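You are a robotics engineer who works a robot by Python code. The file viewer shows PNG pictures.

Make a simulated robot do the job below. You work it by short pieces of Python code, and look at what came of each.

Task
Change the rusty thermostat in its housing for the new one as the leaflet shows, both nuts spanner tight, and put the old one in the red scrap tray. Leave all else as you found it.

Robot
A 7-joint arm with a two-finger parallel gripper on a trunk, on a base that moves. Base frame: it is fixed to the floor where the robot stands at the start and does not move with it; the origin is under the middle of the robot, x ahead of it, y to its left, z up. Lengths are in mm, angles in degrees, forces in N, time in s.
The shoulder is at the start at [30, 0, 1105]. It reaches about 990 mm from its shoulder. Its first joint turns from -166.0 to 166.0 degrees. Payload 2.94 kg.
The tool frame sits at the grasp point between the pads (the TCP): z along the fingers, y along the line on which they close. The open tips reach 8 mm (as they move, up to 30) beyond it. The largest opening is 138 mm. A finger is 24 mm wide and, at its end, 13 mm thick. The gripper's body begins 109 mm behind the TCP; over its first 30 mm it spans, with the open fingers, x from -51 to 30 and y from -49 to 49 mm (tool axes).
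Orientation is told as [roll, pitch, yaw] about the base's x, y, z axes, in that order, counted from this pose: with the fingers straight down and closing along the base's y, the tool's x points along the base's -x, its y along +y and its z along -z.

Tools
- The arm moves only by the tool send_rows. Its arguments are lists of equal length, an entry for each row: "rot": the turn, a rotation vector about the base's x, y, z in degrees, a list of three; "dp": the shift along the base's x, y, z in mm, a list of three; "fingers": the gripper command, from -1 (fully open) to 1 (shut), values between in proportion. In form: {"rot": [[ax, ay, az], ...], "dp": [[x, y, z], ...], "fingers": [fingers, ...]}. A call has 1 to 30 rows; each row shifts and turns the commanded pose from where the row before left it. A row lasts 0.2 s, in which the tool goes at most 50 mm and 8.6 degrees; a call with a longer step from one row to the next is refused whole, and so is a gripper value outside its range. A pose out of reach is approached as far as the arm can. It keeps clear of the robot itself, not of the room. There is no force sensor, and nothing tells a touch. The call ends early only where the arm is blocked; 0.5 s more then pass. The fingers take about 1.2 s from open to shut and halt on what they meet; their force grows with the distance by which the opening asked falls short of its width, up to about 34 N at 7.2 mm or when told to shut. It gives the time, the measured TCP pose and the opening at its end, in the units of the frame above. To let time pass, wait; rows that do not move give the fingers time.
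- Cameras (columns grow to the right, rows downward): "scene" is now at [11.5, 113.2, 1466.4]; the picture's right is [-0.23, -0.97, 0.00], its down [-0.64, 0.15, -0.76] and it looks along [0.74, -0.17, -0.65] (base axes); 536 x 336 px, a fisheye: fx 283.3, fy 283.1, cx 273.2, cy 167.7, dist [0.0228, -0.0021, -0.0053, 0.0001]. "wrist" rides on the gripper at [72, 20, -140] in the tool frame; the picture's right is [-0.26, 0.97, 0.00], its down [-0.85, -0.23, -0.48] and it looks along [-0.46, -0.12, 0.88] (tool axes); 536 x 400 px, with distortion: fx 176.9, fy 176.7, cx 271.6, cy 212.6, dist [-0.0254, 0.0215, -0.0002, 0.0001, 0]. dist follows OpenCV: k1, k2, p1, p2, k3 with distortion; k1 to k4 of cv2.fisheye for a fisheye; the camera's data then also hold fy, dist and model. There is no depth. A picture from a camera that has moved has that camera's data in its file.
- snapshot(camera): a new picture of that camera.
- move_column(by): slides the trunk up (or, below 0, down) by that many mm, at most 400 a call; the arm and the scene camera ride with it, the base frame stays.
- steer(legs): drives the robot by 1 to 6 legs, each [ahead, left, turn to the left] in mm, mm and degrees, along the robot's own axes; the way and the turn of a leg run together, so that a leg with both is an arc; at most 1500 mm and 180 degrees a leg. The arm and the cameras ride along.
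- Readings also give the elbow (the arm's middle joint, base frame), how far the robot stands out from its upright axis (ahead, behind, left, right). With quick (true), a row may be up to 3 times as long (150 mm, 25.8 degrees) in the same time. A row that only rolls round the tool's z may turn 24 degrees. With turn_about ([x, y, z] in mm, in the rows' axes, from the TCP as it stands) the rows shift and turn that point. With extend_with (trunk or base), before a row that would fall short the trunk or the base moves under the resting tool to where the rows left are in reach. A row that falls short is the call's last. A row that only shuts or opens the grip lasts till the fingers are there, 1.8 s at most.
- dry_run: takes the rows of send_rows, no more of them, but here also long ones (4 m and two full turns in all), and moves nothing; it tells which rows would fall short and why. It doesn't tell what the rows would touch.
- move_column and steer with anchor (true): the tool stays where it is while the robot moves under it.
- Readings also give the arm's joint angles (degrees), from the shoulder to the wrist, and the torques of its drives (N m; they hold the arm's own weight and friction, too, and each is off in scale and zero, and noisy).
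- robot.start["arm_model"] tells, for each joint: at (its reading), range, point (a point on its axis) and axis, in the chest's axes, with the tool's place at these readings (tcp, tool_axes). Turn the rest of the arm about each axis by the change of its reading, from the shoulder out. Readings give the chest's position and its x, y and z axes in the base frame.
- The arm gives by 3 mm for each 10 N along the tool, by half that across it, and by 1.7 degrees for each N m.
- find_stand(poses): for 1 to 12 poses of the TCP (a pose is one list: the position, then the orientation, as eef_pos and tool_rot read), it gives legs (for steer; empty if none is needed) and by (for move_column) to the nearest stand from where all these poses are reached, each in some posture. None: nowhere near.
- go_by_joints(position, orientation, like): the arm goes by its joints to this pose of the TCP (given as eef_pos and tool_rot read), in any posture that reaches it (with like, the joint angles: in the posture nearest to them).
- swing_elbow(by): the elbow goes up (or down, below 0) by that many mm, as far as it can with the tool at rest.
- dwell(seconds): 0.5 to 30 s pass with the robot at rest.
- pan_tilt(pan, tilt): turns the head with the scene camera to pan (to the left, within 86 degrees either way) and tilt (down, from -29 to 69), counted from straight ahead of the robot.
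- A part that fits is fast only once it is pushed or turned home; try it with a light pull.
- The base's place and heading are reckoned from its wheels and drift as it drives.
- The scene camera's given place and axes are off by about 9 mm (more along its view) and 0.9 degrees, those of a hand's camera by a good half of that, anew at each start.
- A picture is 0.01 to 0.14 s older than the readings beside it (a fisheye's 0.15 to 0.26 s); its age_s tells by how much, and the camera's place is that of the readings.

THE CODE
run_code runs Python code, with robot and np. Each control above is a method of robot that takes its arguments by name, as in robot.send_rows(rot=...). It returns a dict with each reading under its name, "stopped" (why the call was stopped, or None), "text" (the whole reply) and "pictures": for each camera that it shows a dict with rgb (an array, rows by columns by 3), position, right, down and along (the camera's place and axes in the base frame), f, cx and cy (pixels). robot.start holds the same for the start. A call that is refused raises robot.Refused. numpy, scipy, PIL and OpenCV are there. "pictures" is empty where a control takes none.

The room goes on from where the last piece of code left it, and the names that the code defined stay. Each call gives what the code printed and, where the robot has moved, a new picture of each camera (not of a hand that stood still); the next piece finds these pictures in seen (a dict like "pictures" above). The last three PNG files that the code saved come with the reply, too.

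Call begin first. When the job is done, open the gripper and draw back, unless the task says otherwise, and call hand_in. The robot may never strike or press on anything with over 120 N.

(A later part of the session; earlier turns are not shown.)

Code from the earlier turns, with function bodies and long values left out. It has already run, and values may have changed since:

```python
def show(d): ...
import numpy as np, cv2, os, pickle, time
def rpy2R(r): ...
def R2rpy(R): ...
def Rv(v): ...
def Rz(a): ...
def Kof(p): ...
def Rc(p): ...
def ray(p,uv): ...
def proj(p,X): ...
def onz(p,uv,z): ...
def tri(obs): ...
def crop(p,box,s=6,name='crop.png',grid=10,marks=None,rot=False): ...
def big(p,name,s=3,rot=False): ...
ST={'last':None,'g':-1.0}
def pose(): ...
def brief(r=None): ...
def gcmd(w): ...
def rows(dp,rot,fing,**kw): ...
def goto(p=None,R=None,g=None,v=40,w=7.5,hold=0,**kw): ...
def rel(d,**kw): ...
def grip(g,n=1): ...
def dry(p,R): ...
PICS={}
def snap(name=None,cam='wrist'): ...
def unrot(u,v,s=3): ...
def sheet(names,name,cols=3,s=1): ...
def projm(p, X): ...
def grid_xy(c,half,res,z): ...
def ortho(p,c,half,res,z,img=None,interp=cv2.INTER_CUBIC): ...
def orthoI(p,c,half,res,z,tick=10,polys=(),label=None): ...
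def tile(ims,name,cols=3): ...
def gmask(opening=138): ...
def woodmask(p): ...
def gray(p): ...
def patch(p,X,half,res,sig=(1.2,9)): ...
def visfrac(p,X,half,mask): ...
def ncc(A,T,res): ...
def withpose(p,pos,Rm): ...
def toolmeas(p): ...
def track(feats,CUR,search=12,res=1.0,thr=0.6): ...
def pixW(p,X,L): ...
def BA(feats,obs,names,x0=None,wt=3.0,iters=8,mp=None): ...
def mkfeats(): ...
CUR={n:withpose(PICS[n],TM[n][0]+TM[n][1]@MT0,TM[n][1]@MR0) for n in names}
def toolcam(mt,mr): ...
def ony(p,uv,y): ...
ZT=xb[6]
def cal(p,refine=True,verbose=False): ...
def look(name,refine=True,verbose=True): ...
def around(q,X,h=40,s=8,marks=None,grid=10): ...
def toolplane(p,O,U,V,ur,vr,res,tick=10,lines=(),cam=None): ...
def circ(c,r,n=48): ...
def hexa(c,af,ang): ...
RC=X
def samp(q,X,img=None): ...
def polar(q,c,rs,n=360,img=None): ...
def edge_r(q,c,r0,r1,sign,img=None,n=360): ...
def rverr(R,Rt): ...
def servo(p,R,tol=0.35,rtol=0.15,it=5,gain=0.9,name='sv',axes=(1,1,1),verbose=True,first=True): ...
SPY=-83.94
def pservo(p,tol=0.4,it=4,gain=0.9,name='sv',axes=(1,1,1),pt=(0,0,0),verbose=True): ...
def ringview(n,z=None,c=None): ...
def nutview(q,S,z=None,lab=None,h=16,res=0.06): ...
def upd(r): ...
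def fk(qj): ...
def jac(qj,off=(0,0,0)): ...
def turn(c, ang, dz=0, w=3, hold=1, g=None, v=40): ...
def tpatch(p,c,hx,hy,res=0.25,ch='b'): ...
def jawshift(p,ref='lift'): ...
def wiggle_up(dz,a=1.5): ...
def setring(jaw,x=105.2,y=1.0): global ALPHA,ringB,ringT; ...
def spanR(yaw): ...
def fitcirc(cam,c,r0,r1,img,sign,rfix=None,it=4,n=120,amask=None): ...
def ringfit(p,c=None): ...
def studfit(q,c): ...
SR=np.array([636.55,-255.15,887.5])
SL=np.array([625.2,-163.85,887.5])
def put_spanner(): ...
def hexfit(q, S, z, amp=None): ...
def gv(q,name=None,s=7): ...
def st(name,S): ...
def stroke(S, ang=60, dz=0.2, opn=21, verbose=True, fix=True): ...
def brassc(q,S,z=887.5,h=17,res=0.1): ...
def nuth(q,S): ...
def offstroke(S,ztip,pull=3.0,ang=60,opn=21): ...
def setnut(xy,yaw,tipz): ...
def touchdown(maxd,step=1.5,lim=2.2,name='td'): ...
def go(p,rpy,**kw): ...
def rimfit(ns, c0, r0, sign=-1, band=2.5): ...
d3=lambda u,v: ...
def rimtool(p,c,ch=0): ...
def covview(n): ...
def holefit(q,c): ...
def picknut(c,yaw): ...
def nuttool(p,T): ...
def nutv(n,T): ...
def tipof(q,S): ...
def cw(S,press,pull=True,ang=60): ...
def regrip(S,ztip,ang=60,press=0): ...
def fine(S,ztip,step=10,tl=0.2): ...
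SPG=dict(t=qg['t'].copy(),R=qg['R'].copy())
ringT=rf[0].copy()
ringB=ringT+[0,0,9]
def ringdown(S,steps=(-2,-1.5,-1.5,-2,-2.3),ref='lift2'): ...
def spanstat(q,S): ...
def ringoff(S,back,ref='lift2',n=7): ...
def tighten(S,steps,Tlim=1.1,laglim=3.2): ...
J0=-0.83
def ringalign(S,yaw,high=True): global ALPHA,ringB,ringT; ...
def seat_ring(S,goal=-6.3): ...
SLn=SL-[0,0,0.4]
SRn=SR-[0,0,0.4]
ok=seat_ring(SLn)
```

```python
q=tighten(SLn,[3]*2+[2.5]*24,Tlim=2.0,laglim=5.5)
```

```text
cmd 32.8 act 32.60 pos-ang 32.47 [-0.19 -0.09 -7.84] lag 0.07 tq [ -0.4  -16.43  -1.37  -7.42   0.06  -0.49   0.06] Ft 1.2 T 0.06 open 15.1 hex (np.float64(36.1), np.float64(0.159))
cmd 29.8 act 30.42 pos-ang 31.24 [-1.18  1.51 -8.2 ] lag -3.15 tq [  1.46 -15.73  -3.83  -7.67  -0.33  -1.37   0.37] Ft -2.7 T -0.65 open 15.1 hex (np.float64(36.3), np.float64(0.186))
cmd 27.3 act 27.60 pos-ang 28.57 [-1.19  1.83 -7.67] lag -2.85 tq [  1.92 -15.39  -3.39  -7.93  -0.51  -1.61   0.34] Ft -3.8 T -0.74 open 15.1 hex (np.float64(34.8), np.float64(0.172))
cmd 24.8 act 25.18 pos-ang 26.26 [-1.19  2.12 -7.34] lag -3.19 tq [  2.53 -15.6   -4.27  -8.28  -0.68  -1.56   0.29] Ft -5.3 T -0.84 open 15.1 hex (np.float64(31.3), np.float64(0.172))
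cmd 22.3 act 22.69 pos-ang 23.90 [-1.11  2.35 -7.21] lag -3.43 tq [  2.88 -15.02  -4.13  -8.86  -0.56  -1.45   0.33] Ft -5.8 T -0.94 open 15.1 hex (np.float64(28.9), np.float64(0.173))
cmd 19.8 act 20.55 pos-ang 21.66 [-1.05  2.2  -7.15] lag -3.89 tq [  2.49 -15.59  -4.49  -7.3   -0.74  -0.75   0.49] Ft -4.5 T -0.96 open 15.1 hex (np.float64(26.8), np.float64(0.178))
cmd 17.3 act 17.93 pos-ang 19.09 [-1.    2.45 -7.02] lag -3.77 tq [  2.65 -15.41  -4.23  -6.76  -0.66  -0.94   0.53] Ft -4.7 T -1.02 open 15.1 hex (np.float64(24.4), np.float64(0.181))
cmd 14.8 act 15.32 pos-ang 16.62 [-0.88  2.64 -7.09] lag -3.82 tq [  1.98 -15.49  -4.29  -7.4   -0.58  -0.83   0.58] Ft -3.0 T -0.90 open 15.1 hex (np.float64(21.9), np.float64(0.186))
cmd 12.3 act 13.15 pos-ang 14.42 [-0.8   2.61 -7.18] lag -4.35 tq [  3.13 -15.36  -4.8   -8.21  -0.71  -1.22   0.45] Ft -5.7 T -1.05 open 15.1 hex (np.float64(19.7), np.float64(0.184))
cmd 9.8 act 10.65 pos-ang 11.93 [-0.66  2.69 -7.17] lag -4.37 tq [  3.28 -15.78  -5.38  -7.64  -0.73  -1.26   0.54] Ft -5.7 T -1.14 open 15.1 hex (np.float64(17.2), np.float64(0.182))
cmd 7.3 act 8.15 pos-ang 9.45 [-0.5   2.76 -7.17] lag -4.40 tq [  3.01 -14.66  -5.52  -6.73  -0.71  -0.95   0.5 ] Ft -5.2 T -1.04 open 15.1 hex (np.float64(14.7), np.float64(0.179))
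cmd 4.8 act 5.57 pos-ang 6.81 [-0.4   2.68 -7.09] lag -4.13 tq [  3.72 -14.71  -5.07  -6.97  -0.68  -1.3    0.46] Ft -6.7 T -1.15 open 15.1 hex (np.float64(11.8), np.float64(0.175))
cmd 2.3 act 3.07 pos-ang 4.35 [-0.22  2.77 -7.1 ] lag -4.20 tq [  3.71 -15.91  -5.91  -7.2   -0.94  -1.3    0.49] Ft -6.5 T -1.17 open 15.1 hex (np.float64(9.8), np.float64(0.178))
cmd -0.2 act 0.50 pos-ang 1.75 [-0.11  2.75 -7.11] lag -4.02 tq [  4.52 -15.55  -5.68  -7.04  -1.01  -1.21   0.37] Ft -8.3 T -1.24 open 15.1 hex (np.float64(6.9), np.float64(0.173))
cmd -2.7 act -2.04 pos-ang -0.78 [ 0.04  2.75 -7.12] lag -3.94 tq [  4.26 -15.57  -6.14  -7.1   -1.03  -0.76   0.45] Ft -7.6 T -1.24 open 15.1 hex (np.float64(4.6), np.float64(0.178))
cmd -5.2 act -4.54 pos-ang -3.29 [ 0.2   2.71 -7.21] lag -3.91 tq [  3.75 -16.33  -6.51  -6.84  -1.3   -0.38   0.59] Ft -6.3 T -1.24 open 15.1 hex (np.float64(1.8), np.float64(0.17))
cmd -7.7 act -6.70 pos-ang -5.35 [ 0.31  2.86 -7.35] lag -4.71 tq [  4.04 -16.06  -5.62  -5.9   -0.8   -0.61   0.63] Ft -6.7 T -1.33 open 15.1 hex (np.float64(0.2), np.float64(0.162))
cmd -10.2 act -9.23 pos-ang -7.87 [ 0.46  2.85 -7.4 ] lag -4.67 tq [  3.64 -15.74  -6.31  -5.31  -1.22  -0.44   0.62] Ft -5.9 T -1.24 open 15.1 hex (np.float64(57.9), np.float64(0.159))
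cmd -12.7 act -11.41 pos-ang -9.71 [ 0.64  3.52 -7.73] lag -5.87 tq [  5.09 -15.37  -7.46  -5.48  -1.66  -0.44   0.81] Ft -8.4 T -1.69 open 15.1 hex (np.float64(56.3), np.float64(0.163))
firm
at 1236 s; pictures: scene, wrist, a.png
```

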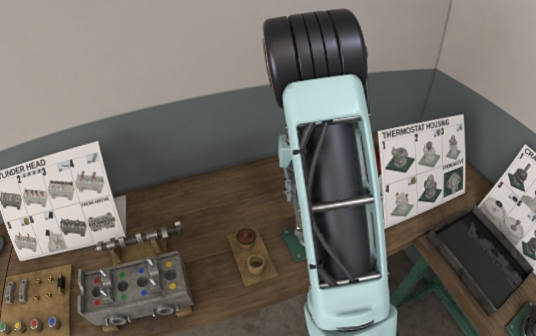

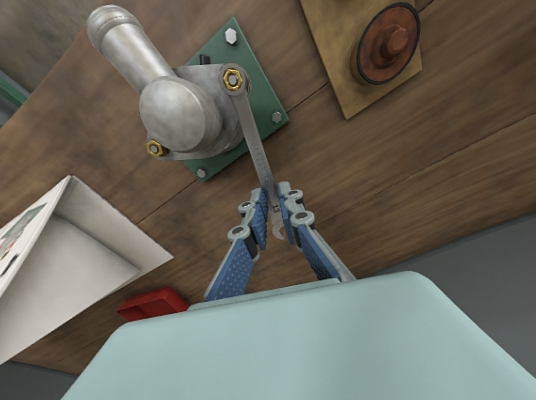

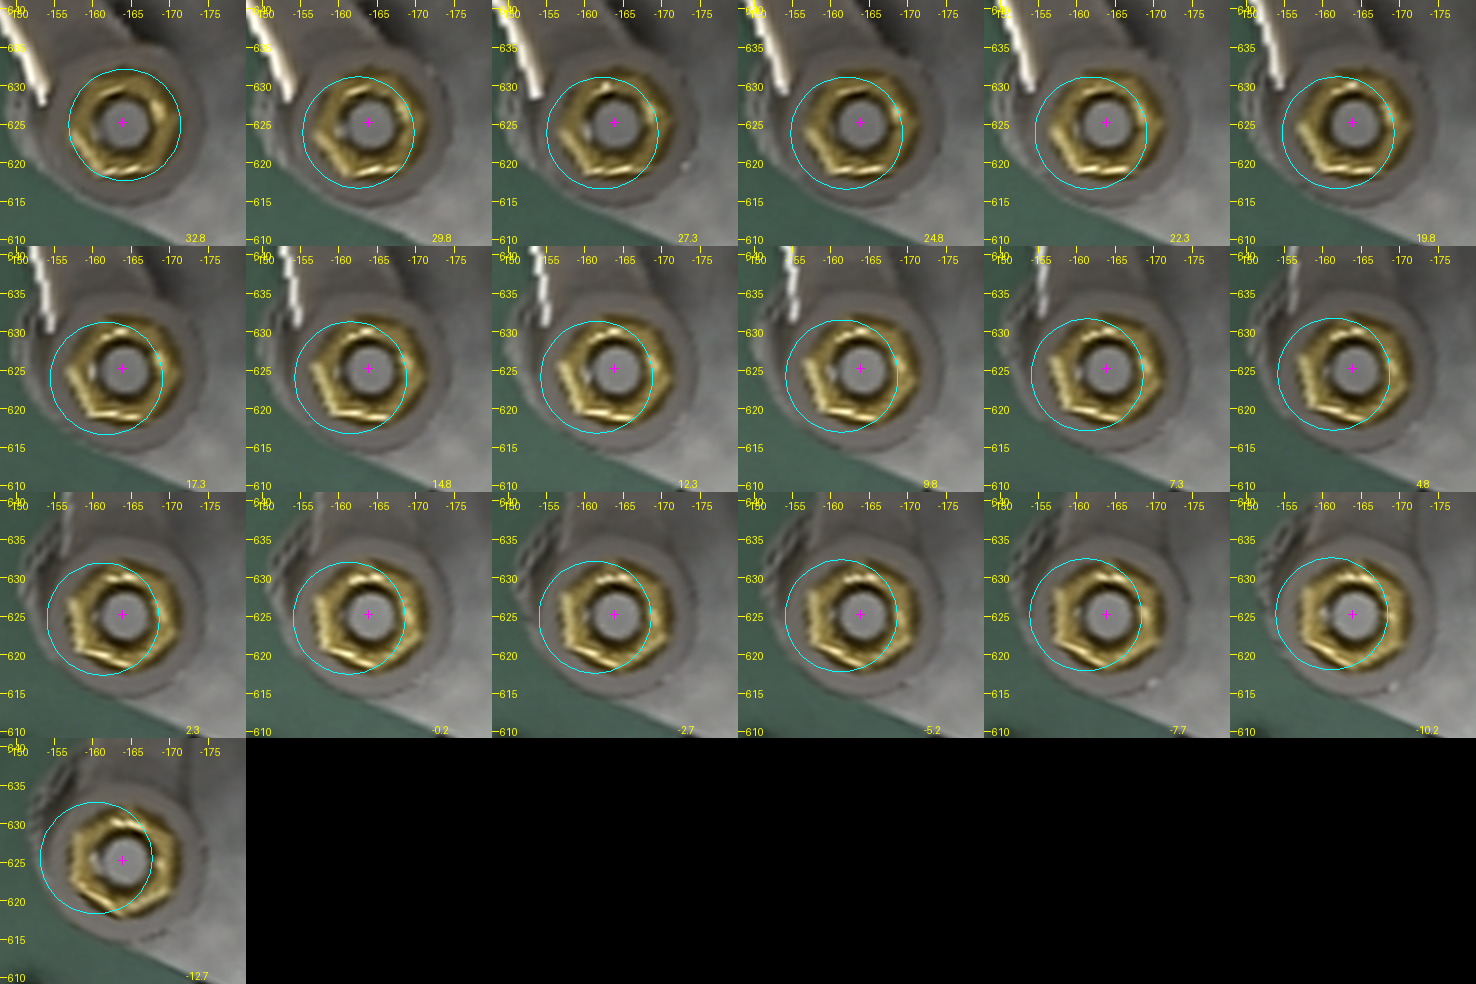

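```python
def push(S,n,step=1.0,Tlim=2.5):
    ims=[]
    for k in range(n):
        q=look('x',verbose=False); d=q['t']-S; d[2]=0; tn=np.cross([0,0,1],d/np.linalg.norm(d))
        rel(-step*tn,hold=2); q=look('e%d'%k,verbose=False); T,lag=spanstat(q,S); ims.append(nutview(q,S,res=0.1))
        if T<-Tlim or q['open']>17: break
    tile(ims,'a.png',5); return k+1
npush=push(SLn,4)
```

```text
cmd -12.7 act -11.49 pos-ang -9.78 [ 0.66  3.55 -7.67] lag -6.75 tq [  6.54 -15.28  -7.94  -5.68  -1.94  -0.72   0.6 ] Ft -11.7 T -1.82 open 15.1 hex (np.float64(56.4), np.float64(0.163))
cmd -12.7 act -11.51 pos-ang -9.86 [ 0.64  3.49 -7.62] lag -7.59 tq [  8.03 -14.01  -8.99  -5.63  -2.41  -0.55   0.73] Ft -14.4 T -2.23 open 15.1 hex (np.float64(56.2), np.float64(0.164))
cmd -12.7 act -11.56 pos-ang -9.94 [ 0.66  3.5  -7.49] lag -8.44 tq [  8.15 -14.87  -9.75  -6.24  -2.59  -1.2    0.7 ] Ft -14.6 T -2.23 open 15.1 hex (np.float64(56.2), np.float64(0.162))
cmd -12.7 act -11.58 pos-ang -10.01 [ 0.67  3.45 -7.44] lag -9.32 tq [  9.24 -14.51 -10.54  -6.23  -2.85  -1.27   0.62] Ft -16.9 T -2.39 open 15.1 hex (np.float64(56.6), np.float64(0.165))
at 1239 s; pictures: scene, wrist, a.png
```

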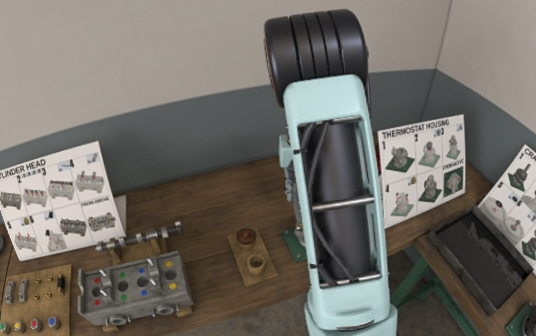

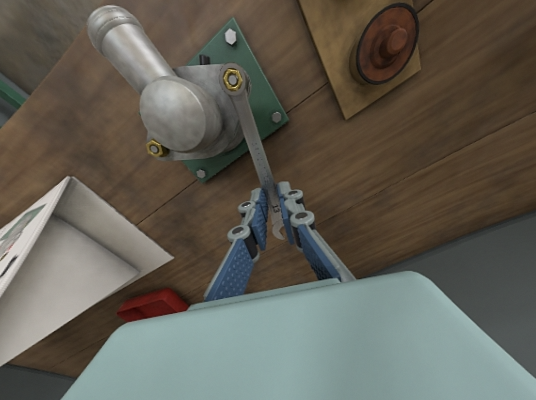

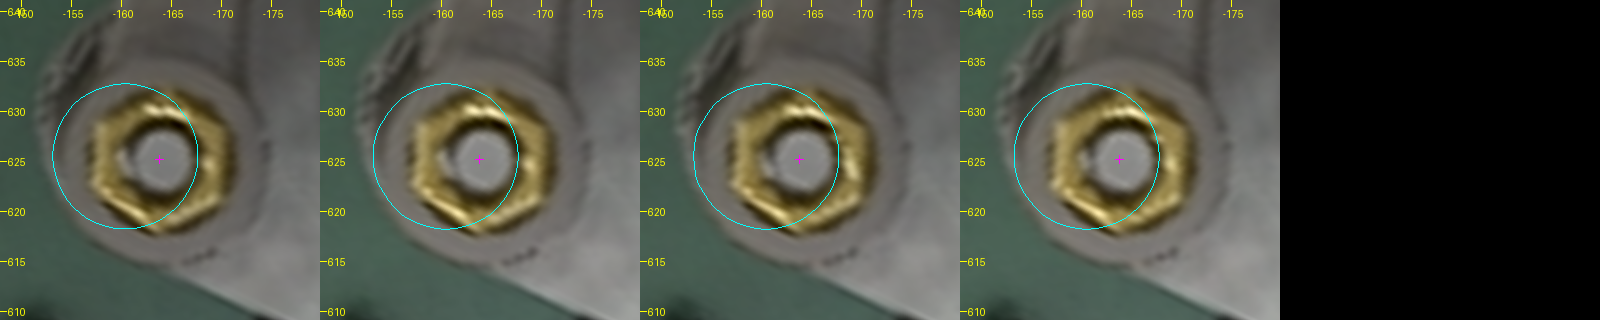

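```python
q=look('x',verbose=False); d=q['t']-SLn; d[2]=0; tn=np.cross([0,0,1],d/np.linalg.norm(d)); rel(4*tn,v=2,hold=1)
turn(ST['cp']+ST['cR']@ringB,4,w=2,hold=1); q=look('x',verbose=False); spanstat(q,SLn)
q,ok=ringoff(SLn,3.5,n=8); print(ok)
if ok:
    q=ringalign(SRn,30.3,high=True); ok=seat_ring(SRn); print(ok)
    tile([nutview(CUR['d'],SRn),ringview('d')],'a.png',2)
```

```text
cmd -8.7 act -9.19 pos-ang -9.07 [-0.1   0.54 -8.17] lag 0.26 tq [  0.34 -15.78  -2.39  -6.5   -0.11   0.16  -0.03] Ft -0.7 T -0.05 open 15.1 hex (np.float64(55.9), np.float64(0.158))
cmd -5.2 act -5.64 pos-ang -5.73 [-0.41  0.13 -8.58] lag 0.54 tq [ -0.04 -16.86  -1.72  -6.48  -0.07  -0.19  -0.1 ] Ft -0.1 T 0.09 open 15.1 hex (np.float64(54.9), np.float64(0.161))
[-0.27 -0.26 -6.09] (array([-0.82,  0.14]), 0.96) [-0.04, -16.55, -2.12, -6.76, 0.0, -0.36, -0.02]
[-0.4  -0.11 -4.92] (array([-0.86,  0.13]), 0.96) [-0.21, -16.68, -1.53, -6.2, -0.02, 0.14, -0.03]
[-0.4  -0.23 -3.79] (array([-1.13,  0.12]), 0.96) [0.16, -15.53, -1.98, -6.07, -0.24, 0.59, -0.06]
[-0.53 -0.31  0.57] (array([-1.93,  0.02]), 0.95) [-0.29, -16.74, -2.34, -7.3, 0.02, -0.02, 0.0]
[-0.61 -0.43  1.62] (array([-2.04,  0.02]), 0.95) [-0.36, -16.65, -1.66, -6.17, 0.0, 0.26, -0.07]
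[-0.5  -0.47  4.52] (array([-2.68, -0.06]), 0.94) [0.61, -15.98, -2.09, -7.54, 0.04, -0.23, -0.09]
tilting
False
at 1248 s; pictures: scene, wrist
```

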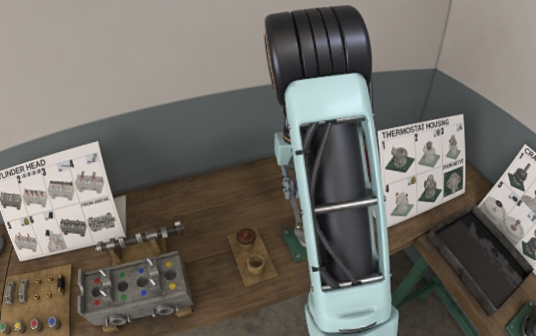

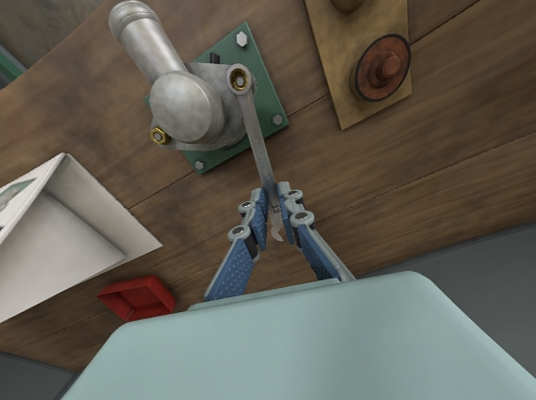

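```python
rel([0.5,0,-6],v=3,hold=1); q=look('u',verbose=False); print((q['t']+q['R']@ringB-SLn).round(2),jawshift(q,'lift2'))
rel([0.2,0,-6],v=3,hold=1); q=look('u',verbose=False); print((q['t']+q['R']@ringB-SLn).round(2),jawshift(q,'lift2'))
q,ok=ringoff(SLn,1.0,n=8); print(ok)
tile([nutview(q,SLn),ringview('u')],'a.png',2)
```

```text
[-0.24 -0.59 -0.82] (array([-1.82, -0.01]), 0.96)
[-0.19 -0.62 -7.27] (array([-0.58,  0.11]), 0.97)
cmd -4.2 act -4.34 pos-ang -4.92 [-0.15 -0.74 -8.24] lag 0.94 tq [  0.54 -17.6   -2.08  -8.54   0.29  -0.99  -0.06] Ft -1.2 T -0.06 open 15.1 hex (np.float64(54.1), np.float64(0.124))
[-0.04 -0.15 -5.91] (array([-0.84,  0.17]), 0.96) [-0.7, -17.46, -1.84, -8.0, 0.23, -0.59, -0.04]
[-0.06 -0.34 -3.76] (array([-1.35,  0.08]), 0.96) [0.49, -16.89, -2.01, -8.41, 0.04, -0.54, -0.02]
[-0.11 -0.39 -1.67] (array([-1.42,  0.06]), 0.96) [0.27, -17.43, -2.15, -7.62, 0.18, -0.55, -0.06]
[-0.17 -0.52  0.  ] (array([-1.45,  0.03]), 0.96) [-0.43, -17.37, -3.02, -7.42, -0.19, -0.5, 0.02]
[-0.17 -0.76  2.41] (array([-1.91,  0.01]), 0.96) [0.78, -17.45, -2.78, -7.76, -0.05, -0.57, -0.16]
[ 0.07 -1.35  4.14] (array([-1.93, -0.06]), 0.95) [0.38, -17.54, -1.88, -7.13, 0.07, -0.32, 0.0]
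[ 0.79 -0.49  6.25] (array([-1.89, -0.06]), 0.95) [-0.03, -16.76, -2.44, -8.02, -0.05, -0.25, 0.08]
[-0.14 -0.63  9.98] (array([-1.88, -0.07]), 0.95) [-0.45, -17.25, -2.36, -7.49, 0.0, -0.26, -0.05]
True
at 1258 s; pictures: scene, wrist, a.png
```

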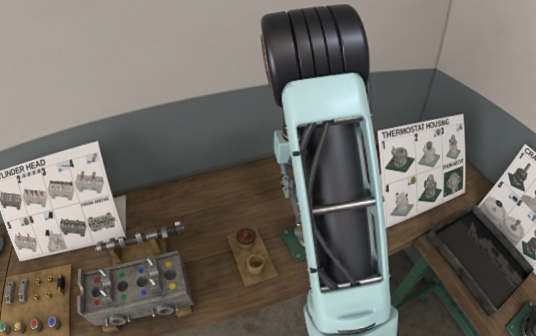

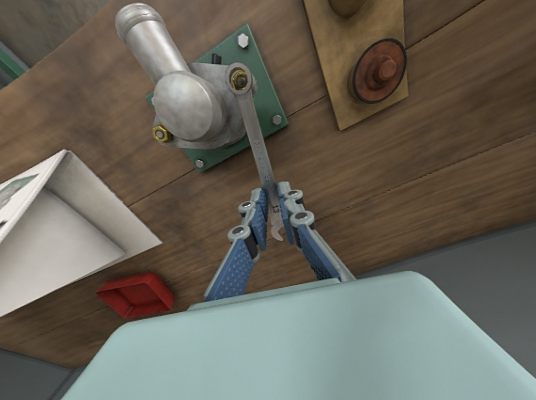

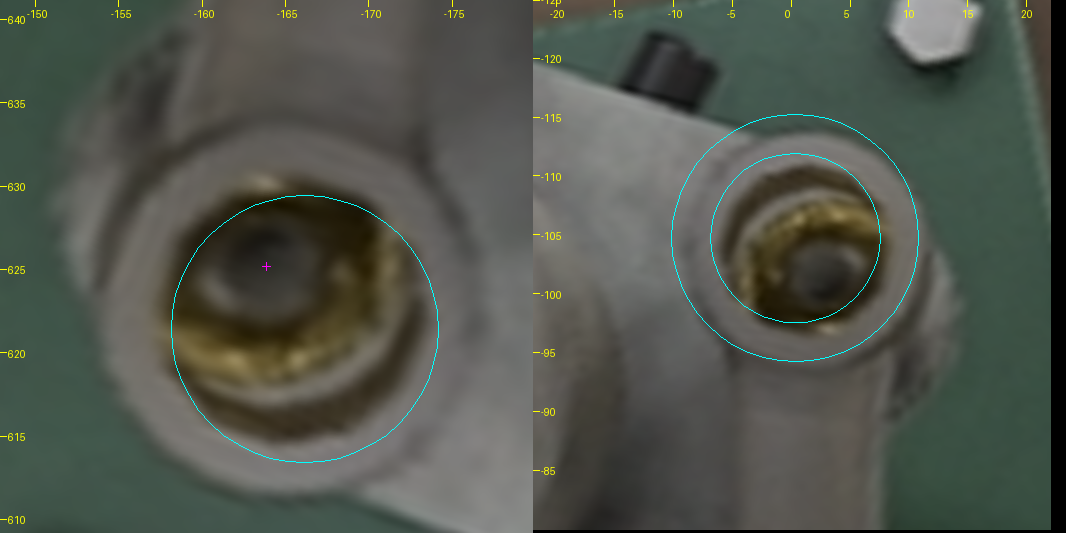

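```python
q=ringalign(SRn,30.3,high=True); ok=seat_ring(SRn); print(ok)
tile([nutview(CUR['d'],SRn),ringview('d')],'a.png',2)
```

```text
ring [104.96353029   0.53608497  26.448     ] alpha 2.648338253049139 jaw -1.87
(array([104.92014784,   0.55041409,  26.448     ]), np.float64(7.34148535025365), np.float64(0.09127114268156733))
[-0.62774977 -0.43074183  2.55282614] [ 0.05397483  2.45611394 30.02842932]
0 [-0.63 -0.41  2.56] jaw -1.89 depth 2.6
1 [-0.4   0.73  2.32] jaw -1.91 depth 2.2
2 [-0.38  0.68  2.26] jaw -1.92 depth 2.1
3 [0.66 0.38 1.96] jaw -1.91 depth 1.9
4 [ 0.46 -0.75  1.68] jaw -1.94 depth 1.4
5 [-0.54 -0.52  1.46] jaw -1.89 depth 1.5
6 [-0.49 -0.52  1.45] jaw -1.93 depth 1.2
7 [-0.2   0.54  1.22] jaw -2.01 depth 0.6
8 [-0.16  0.55  0.92] jaw -1.89 depth 0.9
9 [ 0.32 -0.13  0.43] jaw -1.93 depth 0.2
10 [ 0.43 -0.12 -1.  ] jaw -1.84 depth -0.7
11 [ 0.16 -0.89 -2.19] jaw -1.83 depth -1.9
False
at 1273 s; pictures: scene, wrist, a.png
```

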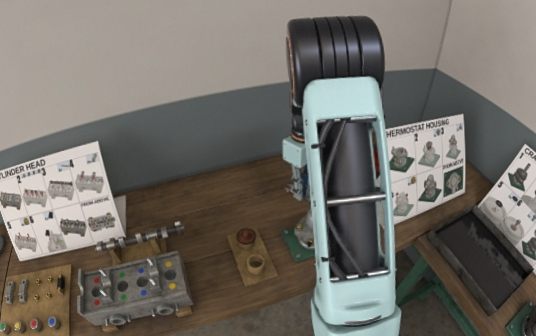

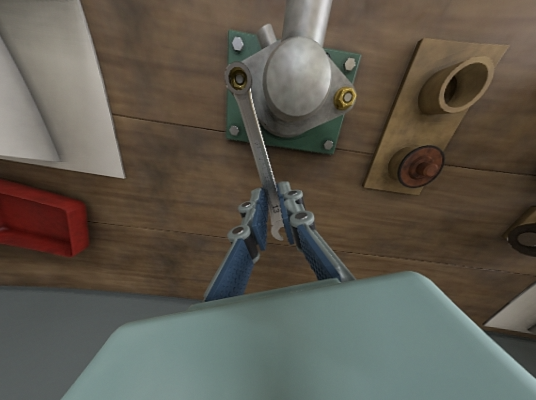

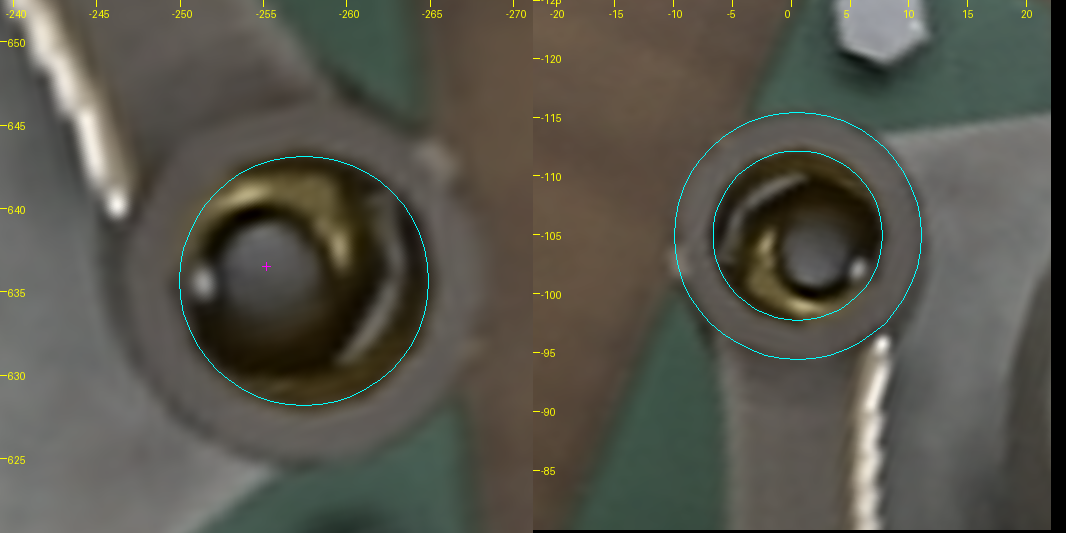

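```python
rel([-0.15,0.65,0],hold=1); ok=seat_ring(SRn,goal=-7.3); print(ok)
tile([nutview(CUR['d'],SRn),ringview('d')],'a.png',2)
```

```text
0 [ 0.7   0.05 -3.8 ] jaw -1.63 depth -4.0
1 [ 0.52  0.86 -4.59] jaw -1.46 depth -3.9
2 [ 1.55  1.03 -7.36] jaw -0.90 depth -3.8
3 [ 0.66  0.49 -9.96] jaw -0.42 depth -3.9
False
at 1277 s; pictures: scene, wrist, a.png
```

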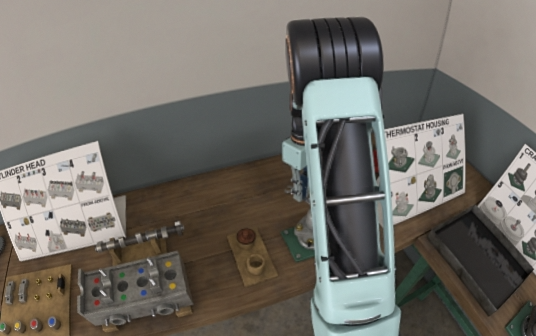

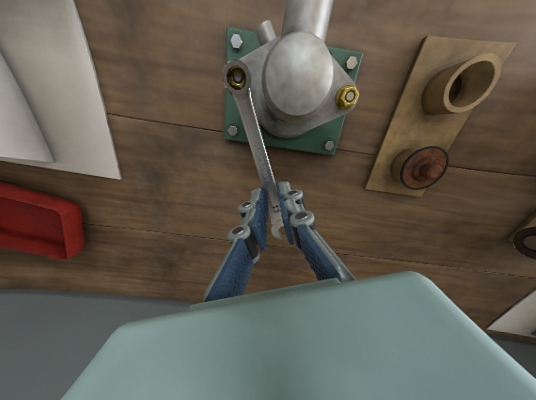

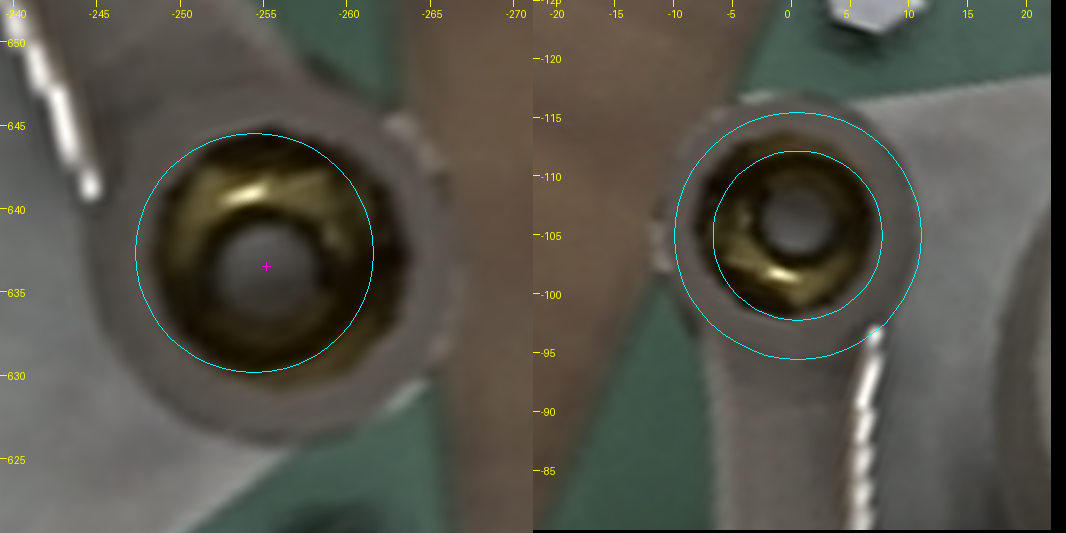

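```python
rel([0,0,12],v=6,hold=1); q=look('x',verbose=False); ST['op']=ST['cp']-q['t']; print(ringfit(q,np.array([105,0,16.5])),jawshift(q,'lift2'))
def put_spanner():
    p=ST['cp'].copy(); p[2]=965+ST['op'][2]; goto(p,v=20)
    R=rpy2R([0,0,SPY]); go([800,-130,965],[0,0,-20]); go([854,-1,900],R)
    go(SPG['t']+[0,0,14],R,v=20); q=pservo(SPG['t']+[0,0,12],tol=0.7,verbose=False)
    rel([0,0,-11.2],v=4,hold=1); look('put'); grip(gcmd(25)); rel([0,0,10],v=10,hold=1); return look('put2')
q=put_spanner()
c=q['R'].T@(RC-q['t']); rf=ringfit(q,c); RC2=q['t']+q['R']@rf[0]; print(RC2,rf)
tile([orthoI(q,(850,30),(30,110),0.15,ZT+5.5,polys=[[(843.7,103.85),(843.7+130*0.1056,103.85-130*0.9944)]])],'a.png',1)
```

```text
(array([104.02683285,   0.28760784,  16.5       ]), np.float64(7.2146867444697635), np.float64(0.1586543772440038)) (array([-0.34,  0.41]), 0.97)
put n 16 tcp [853.8   -0.28 829.93] rpy [ -0.05   0.09 -84.  ] err [-0.81 -1.31  7.62] [ 0.09  0.06 -0.06] open 15.1
put2 n 15 tcp [853.78  -1.07 839.9 ] rpy [ -0.01   0.07 -83.93] err [-0.83 -2.09  7.59] [0.07 0.02 0.01] open 24.6
[843.33064625 103.47362344 808.24991726] (array([105.01790036,   0.66170464,  31.78439977]), np.float64(7.229775497676647), np.float64(0.07876125027529168))
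at 1287 s; pictures: scene, wrist, a.png
```

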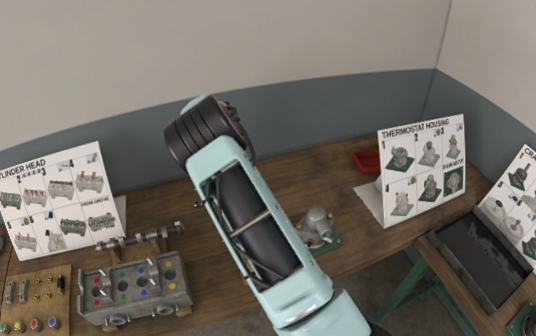

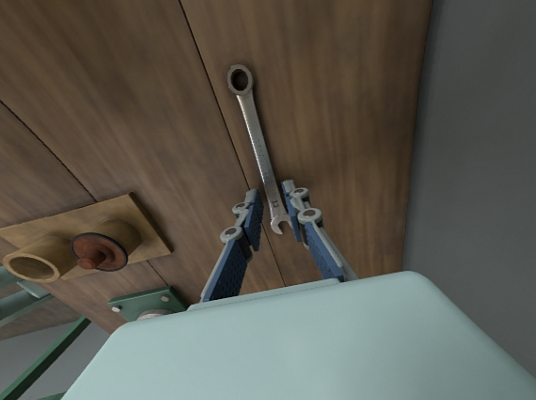

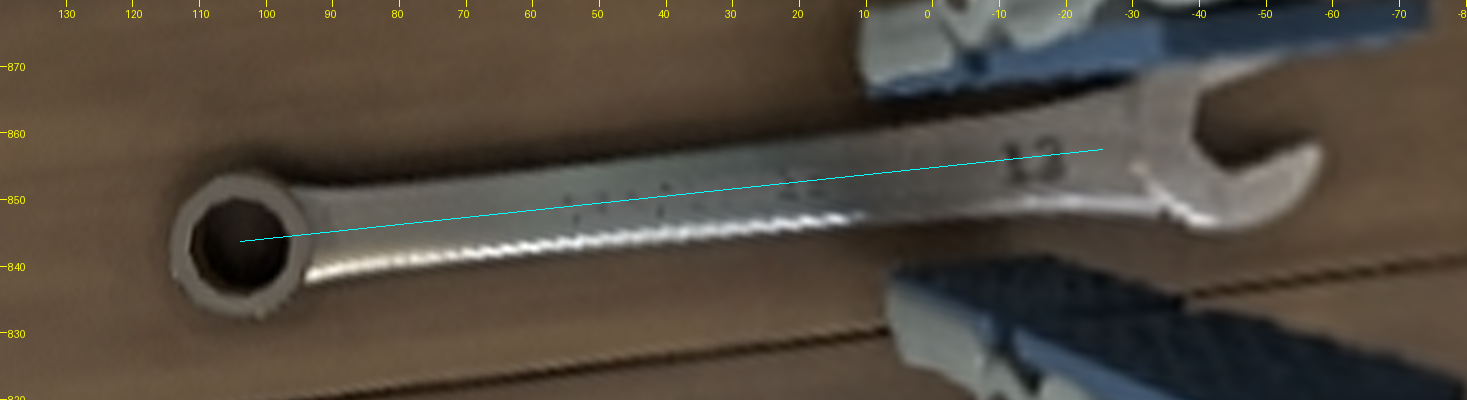

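```python
rel([0,0,-10.6],v=4,hold=1); look('pre2'); grip(1); qg=look('grasp2'); SPG=dict(t=qg['t'].copy(),R=qg['R'].copy())
c=qg['R'].T@(RC2-qg['t']); rel([0,0,30],v=8,hold=2); q=look('lift2'); print(c,ringfit(PICS['grasp2'],c))
ringT=ringfit(PICS['grasp2'],c)[0].copy(); ringB=ringT+[0,0,9]; ALPHA=0
SRn=np.array([636.4,-255.2,887.1])
go([850,-20,965],[0,0,SPY]); go([780,-180,965],[0,0,30.4])
R=rpy2R([0,0,30.4]); go(SRn+[0,0,45]-R@ringB,R,v=25); go(SRn+[0,0,20]-R@ringB,R,v=15)
q=pservo(SRn+[0,0,15],pt=ringB,tol=1.0)
rel([0,0,-12.5],v=6,hold=1); q=look('x',verbose=False); rf=ringfit(q); print(rf,jawshift(q,'lift2')); ringT=rf[0].copy(); ringB=ringT+[0,0,9]
q=pservo(SRn+[0,0,3],pt=ringB,tol=0.35,it=6,gain=0.6,axes=(1,1,0))
ok=seat_ring(SRn,goal=-6.5); print(ok)
tile([nutview(CUR['d'],SRn),ringview('d')],'a.png',2)
```

```text
pre2 n 14 tcp [853.29   0.16 829.44] rpy [ -0.02   0.07 -83.93] err [-1.32 -0.87  7.73] [0.07 0.03 0.01] open 24.6
grasp2 n 15 tcp [853.85  -0.2  828.66] rpy [ -0.01   0.13 -83.95] err [-0.76 -1.23  6.95] [ 0.13  0.03 -0.01] open 15.1
lift2 n 22 tcp [854.03  -0.67 859.15] rpy [ -0.11   0.1  -83.98] err [-0.58 -1.7   7.44] [ 0.09  0.12 -0.04] open 15.1
[104.16425569   0.47706321  20.6410684 ] (array([104.18066946,   0.47516312,  20.6410684 ]), np.float64(7.229327573687709), np.float64(0.06325020535399428))
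  pservo 0 n 80 [ 0.04  0.48 -4.53] [-0.17 -0.39 30.15]
  pservo 1 n 81 [ 1.08 -0.03  0.01] [-0.14 -0.33 30.15]
  pservo 2 n 75 [-0.07  0.31 -0.8 ] [-0.15 -0.36 30.16]
(array([104.1266694 ,   0.42380674,  20.6410684 ]), np.float64(7.238410559743358), np.float64(0.09000129592515416)) (array([-0.58,  0.42]), 0.97)
  pservo 0 n 77 [-0.34 -0.79  0.  ] [-0.15 -0.33 30.15]
  pservo 1 n 78 [-0.15  0.18  0.  ] [-0.15 -0.37 30.16]
0 [ 0.12 -0.21  2.45] jaw -0.52 depth 3.0
1 [ 0.09 -0.18  1.09] jaw -0.49 depth 1.8
2 [ 0.06 -0.12 -0.23] jaw -0.38 depth 1.0
3 [ 0.02 -0.08 -1.4 ] jaw -0.41 depth -0.3
4 [ 0.01 -0.25 -2.62] jaw -0.47 depth -1.8
5 [ 0.02 -0.3  -4.14] jaw -0.51 depth -3.6
6 [ 0.13 -0.39 -6.36] jaw -0.40 depth -5.2
7 [ 0.43 -0.51 -7.65] jaw -0.34 depth -6.2
8 [ 0.21 -0.59 -9.49] jaw -0.03 depth -6.4
9 [  0.17  -0.57 -11.64] jaw 0.39 depth -6.4
True
at 1307 s; pictures: scene, wrist, a.png
```

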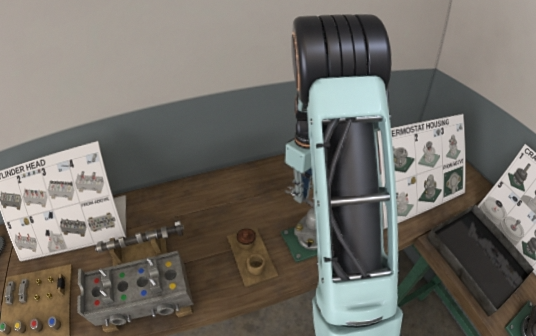

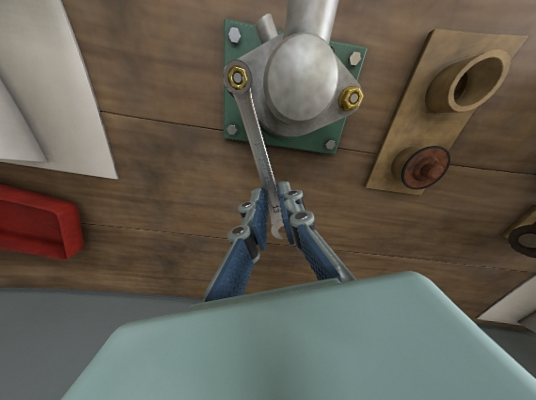

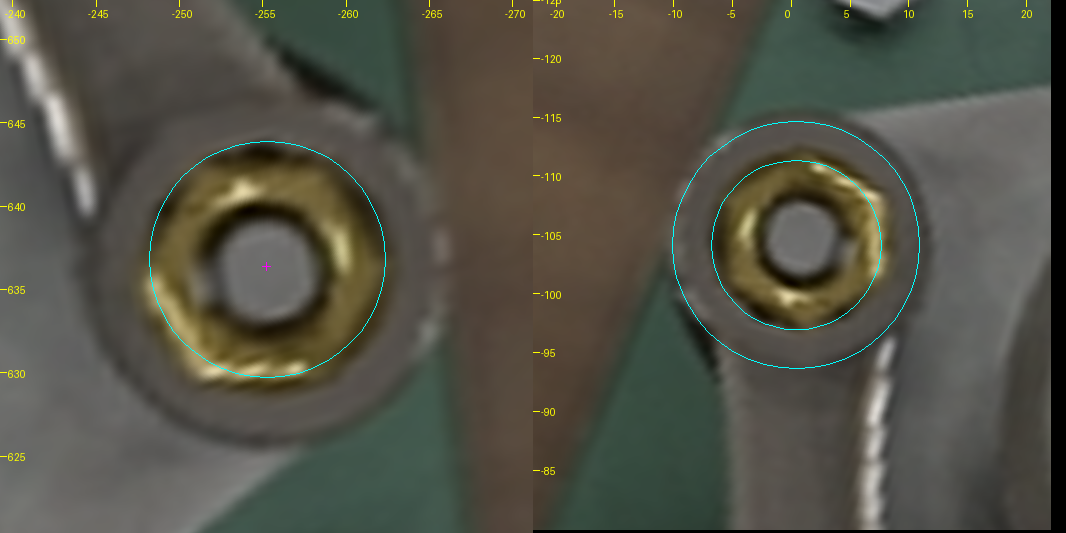

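```python
rel([0,0,2],hold=1)
q=tighten(SRn,[3]*10+[2]*14,Tlim=1.6,laglim=6.5)
```

```text
cmd 27.4 act 27.64 pos-ang 27.19 [ 0.12 -0.38 -9.49] lag -0.99 tq [  0.45 -17.34  -3.01  -6.36  -0.44  -0.31   0.12] Ft -0.8 T -0.21 open 15.1 hex (np.float64(30.0), np.float64(0.111))
cmd 24.4 act 25.26 pos-ang 25.97 [-0.93  1.58 -8.65] lag -4.23 tq [  2.91 -16.86  -5.69  -7.8   -1.03  -1.16   0.26] Ft -6.7 T -0.95 open 15.1 hex (np.float64(29.0), np.float64(0.111))
cmd 21.4 act 22.15 pos-ang 23.09 [-1.04  2.04 -8.31] lag -4.47 tq [  2.82 -16.78  -4.73  -8.17  -0.99  -1.77   0.4 ] Ft -5.9 T -1.01 open 15.1 hex (np.float64(23.5), np.float64(0.102))
cmd 18.4 act 19.15 pos-ang 20.02 [-0.96  2.01 -8.14] lag -4.35 tq [  3.62 -16.61  -6.03  -7.57  -1.44  -1.51   0.33] Ft -7.6 T -1.12 open 15.1 hex (np.float64(22.2), np.float64(0.097))
cmd 15.4 act 16.05 pos-ang 16.99 [-0.84  2.18 -8.12] lag -4.30 tq [  3.52 -17.06  -5.96  -6.91  -1.21  -1.37   0.38] Ft -7.0 T -1.11 open 15.1 hex (np.float64(22.3), np.float64(0.106))
cmd 12.4 act 13.03 pos-ang 14.01 [-0.76  2.31 -7.92] lag -4.33 tq [  4.7  -16.69  -6.04  -8.1   -1.35  -1.3    0.24] Ft -9.7 T -1.25 open 15.1 hex (np.float64(17.9), np.float64(0.127))
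cmd 9.4 act 9.97 pos-ang 10.98 [-0.59  2.37 -8.09] lag -4.28 tq [  4.04 -16.85  -6.34  -7.53  -1.44  -1.6    0.24] Ft -8.0 T -1.07 open 15.1 hex (np.float64(15.3), np.float64(0.119))
cmd 6.4 act 7.01 pos-ang 8.05 [-0.5   2.44 -8.05] lag -4.41 tq [  4.05 -15.4   -6.1   -7.05  -1.41  -1.16   0.34] Ft -7.6 T -1.13 open 15.1 hex (np.float64(12.9), np.float64(0.124))
cmd 3.4 act 4.37 pos-ang 5.50 [-0.42  2.66 -7.99] lag -5.22 tq [  3.89 -16.44  -6.14  -6.67  -1.19  -1.56   0.39] Ft -7.1 T -1.12 open 15.1 hex (np.float64(6.9), np.float64(0.137))
cmd 0.4 act 1.11 pos-ang 2.29 [-0.27  2.81 -7.97] lag -4.84 tq [  5.08 -15.31  -6.62  -7.05  -1.29  -1.35   0.37] Ft -9.3 T -1.34 open 15.1 hex (np.float64(5.2), np.float64(0.141))
cmd -1.6 act -0.86 pos-ang 0.43 [-0.17  2.98 -7.93] lag -5.08 tq [  4.36 -16.46  -6.09  -6.46  -1.21  -1.28   0.37] Ft -7.8 T -1.18 open 15.1 hex (np.float64(3.5), np.float64(0.145))
cmd -3.6 act -2.52 pos-ang -1.26 [-0.06  2.98 -7.87] lag -5.65 tq [  4.67 -15.21  -6.71  -6.42  -1.57  -1.16   0.4 ] Ft -8.3 T -1.26 open 15.1 hex (np.float64(1.9), np.float64(0.148))
cmd -5.6 act -4.65 pos-ang -3.35 [ 0.02  3.07 -7.81] lag -5.47 tq [  5.81 -15.44  -6.63  -6.44  -1.56  -0.98   0.41] Ft -10.4 T -1.48 open 15.1 hex (np.float64(0.2), np.float64(0.143))
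cmd -7.6 act -6.97 pos-ang -5.68 [ 0.15  2.99 -7.95] lag -4.86 tq [  4.8  -15.12  -7.17  -6.25  -1.73  -0.89   0.33] Ft -8.5 T -1.21 open 15.1 hex (np.float64(57.6), np.float64(0.155))
cmd -9.6 act -8.60 pos-ang -7.34 [ 0.24  2.93 -7.9 ] lag -5.47 tq [  5.46 -16.81  -7.23  -6.08  -1.69  -0.9    0.41] Ft -9.5 T -1.40 open 15.1 hex (np.float64(56.6), np.float64(0.147))
cmd -11.6 act -10.13 pos-ang -8.59 [ 0.41  3.62 -7.27] lag -6.84 tq [  6.21 -15.97  -8.01  -6.06  -1.9   -1.47   0.8 ] Ft -10.2 T -1.85 open 15.1 hex (np.float64(56.6), np.float64(0.141))
firm
at 1319 s; pictures: scene, wrist, a.png
```

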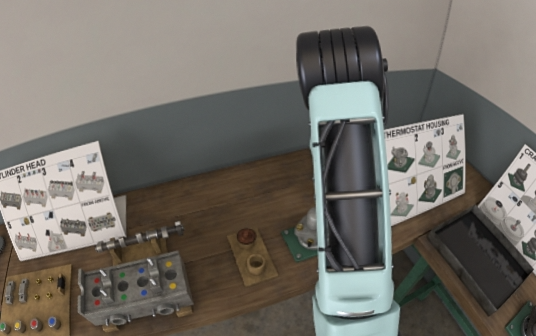

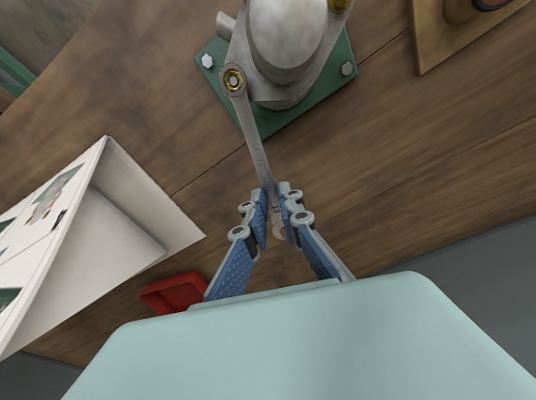

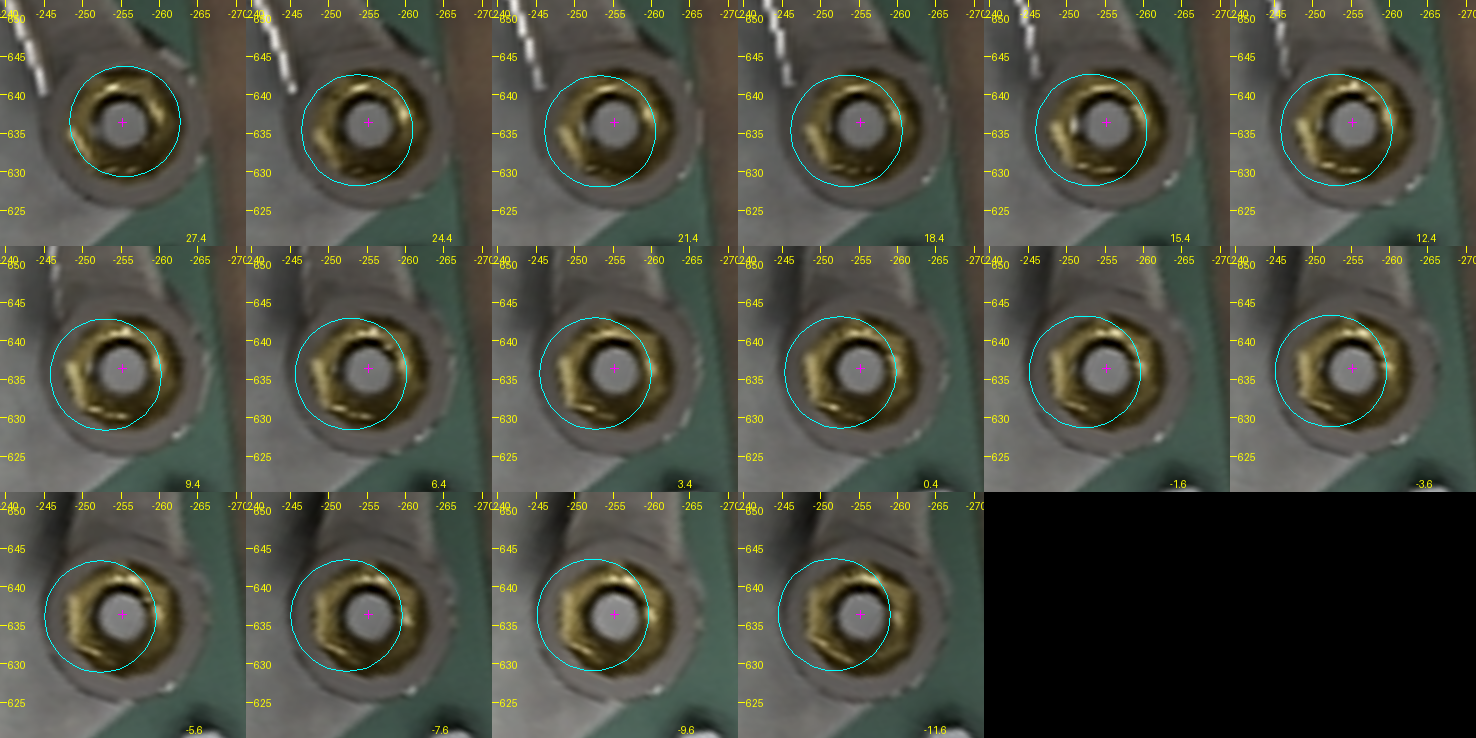

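```python
q=look('x',verbose=False); spanstat(q,SRn)
npush=push(SRn,3,Tlim=2.35); print(npush)
```

```text
cmd -11.6 act -10.13 pos-ang -8.57 [ 0.41  3.65 -7.28] lag -6.87 tq [  6.21 -15.97  -8.01  -6.06  -1.9   -1.47   0.8 ] Ft -10.2 T -1.85 open 15.1 hex (np.float64(56.7), np.float64(0.141))
cmd -11.6 act -10.26 pos-ang -8.74 [ 0.42  3.63 -7.14] lag -7.55 tq [  7.1  -15.53  -9.84  -5.9   -2.47  -1.85   0.69] Ft -12.0 T -1.94 open 15.1 hex (np.float64(56.4), np.float64(0.133))
cmd -11.6 act -10.33 pos-ang -8.82 [ 0.4   3.65 -7.  ] lag -8.40 tq [  8.27 -15.55 -10.52  -6.8   -2.84  -1.77   0.63] Ft -14.3 T -2.12 open 15.1 hex (np.float64(55.2), np.float64(0.134))
cmd -11.6 act -10.35 pos-ang -8.90 [ 0.41  3.6  -6.77] lag -9.26 tq [  9.62 -14.74 -10.3   -6.09  -3.17  -2.2    0.54] Ft -17.0 T -2.31 open 15.1 hex (np.float64(55.1), np.float64(0.136))
3
at 1321 s; pictures: scene, wrist, a.png
```

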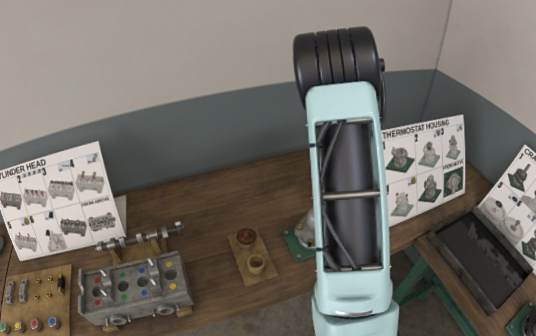

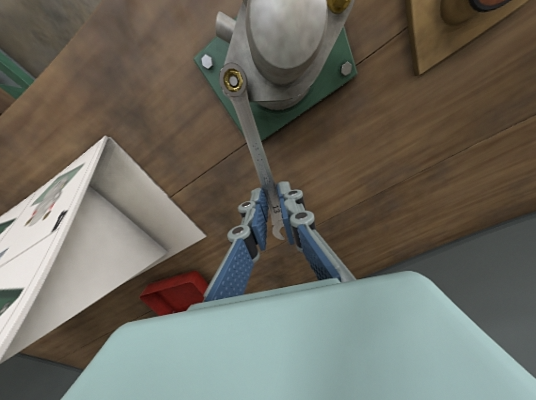

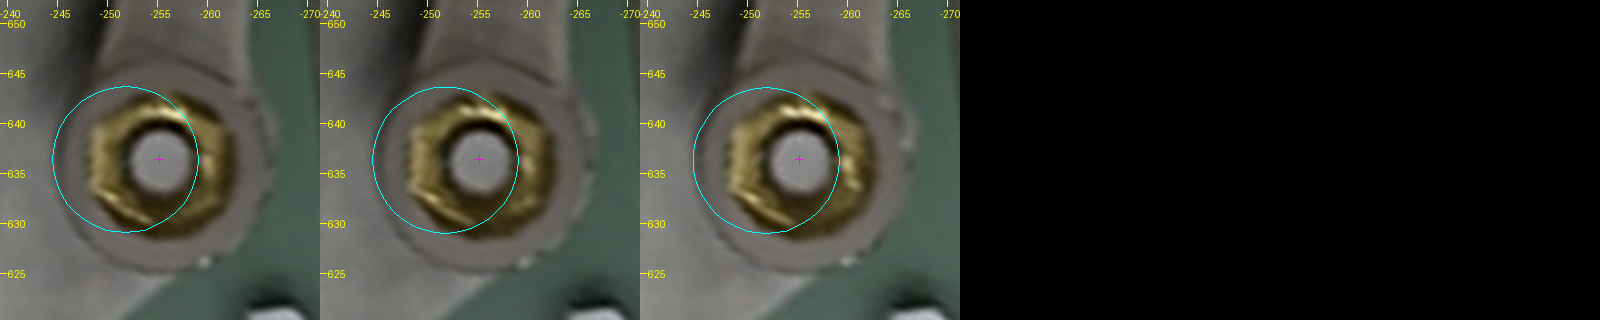

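```python
q=look('x',verbose=False); d=q['t']-SRn; d[2]=0; tn=np.cross([0,0,1],d/np.linalg.norm(d)); rel(3*tn,v=2,hold=1)
turn(ST['cp']+ST['cR']@ringB,4,w=2,hold=1); q=look('x',verbose=False); spanstat(q,SRn); print(jawshift(q,'lift2'),ringfit(q)[0])
q,ok=ringoff(SRn,3.3,n=8); print(ok)
tile([nutview(q,SRn),ringview('u')],'a.png',2)
```

```text
cmd -7.6 act -8.05 pos-ang -8.03 [-0.27  0.45 -8.16] lag -0.58 tq [  1.36 -15.95  -4.05  -6.43  -0.64   0.08  -0.01] Ft -2.6 T -0.26 open 15.1 hex (np.float64(54.9), np.float64(0.148))
(array([-0.3 ,  0.23]), 0.95) [104.06025922  -0.3057617   20.6410684 ]
cmd -4.3 act -4.58 pos-ang -4.82 [-0.55  0.   -8.99] lag -0.44 tq [  0.69 -18.19  -2.94  -7.28  -0.16   0.21  -0.14] Ft -1.6 T -0.02 open 15.1 hex (np.float64(56.2), np.float64(0.157))
[-0.47 -0.08 -7.41] (array([-0.3,  0.2]), 0.94) [-0.19, -17.35, -2.88, -7.7, 0.0, -0.21, -0.04]
[-0.16 -0.1  -5.86] (array([-0.44,  0.18]), 0.94) [0.67, -18.78, -2.74, -7.04, 0.07, -0.35, -0.02]
[-0.38 -0.   -2.98] (array([-0.48,  0.17]), 0.94) [-0.06, -18.13, -2.82, -7.56, -0.07, -0.12, -0.09]
[ 0.21 -0.15 -0.59] (array([-0.55,  0.17]), 0.93) [-0.11, -18.77, -2.86, -6.85, 0.05, -0.28, 0.01]
[-0.69  0.04  0.74] (array([-0.53,  0.19]), 0.93) [-0.12, -18.19, -2.75, -7.86, -0.05, -0.15, 0.02]
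[0.21 0.27 3.37] (array([-0.49,  0.16]), 0.92) [-0.03, -18.36, -2.89, -7.08, 0.01, -0.26, -0.05]
[0.04 0.31 5.47] (array([-0.53,  0.15]), 0.92) [-0.13, -18.77, -2.93, -7.66, -0.01, -0.33, 0.06]
[ 0.73 -0.42  7.17] (array([-0.61,  0.13]), 0.91) [0.16, -18.81, -2.95, -7.07, 0.05, -0.29, 0.04]
True
at 1331 s; pictures: scene, wrist, a.png
```

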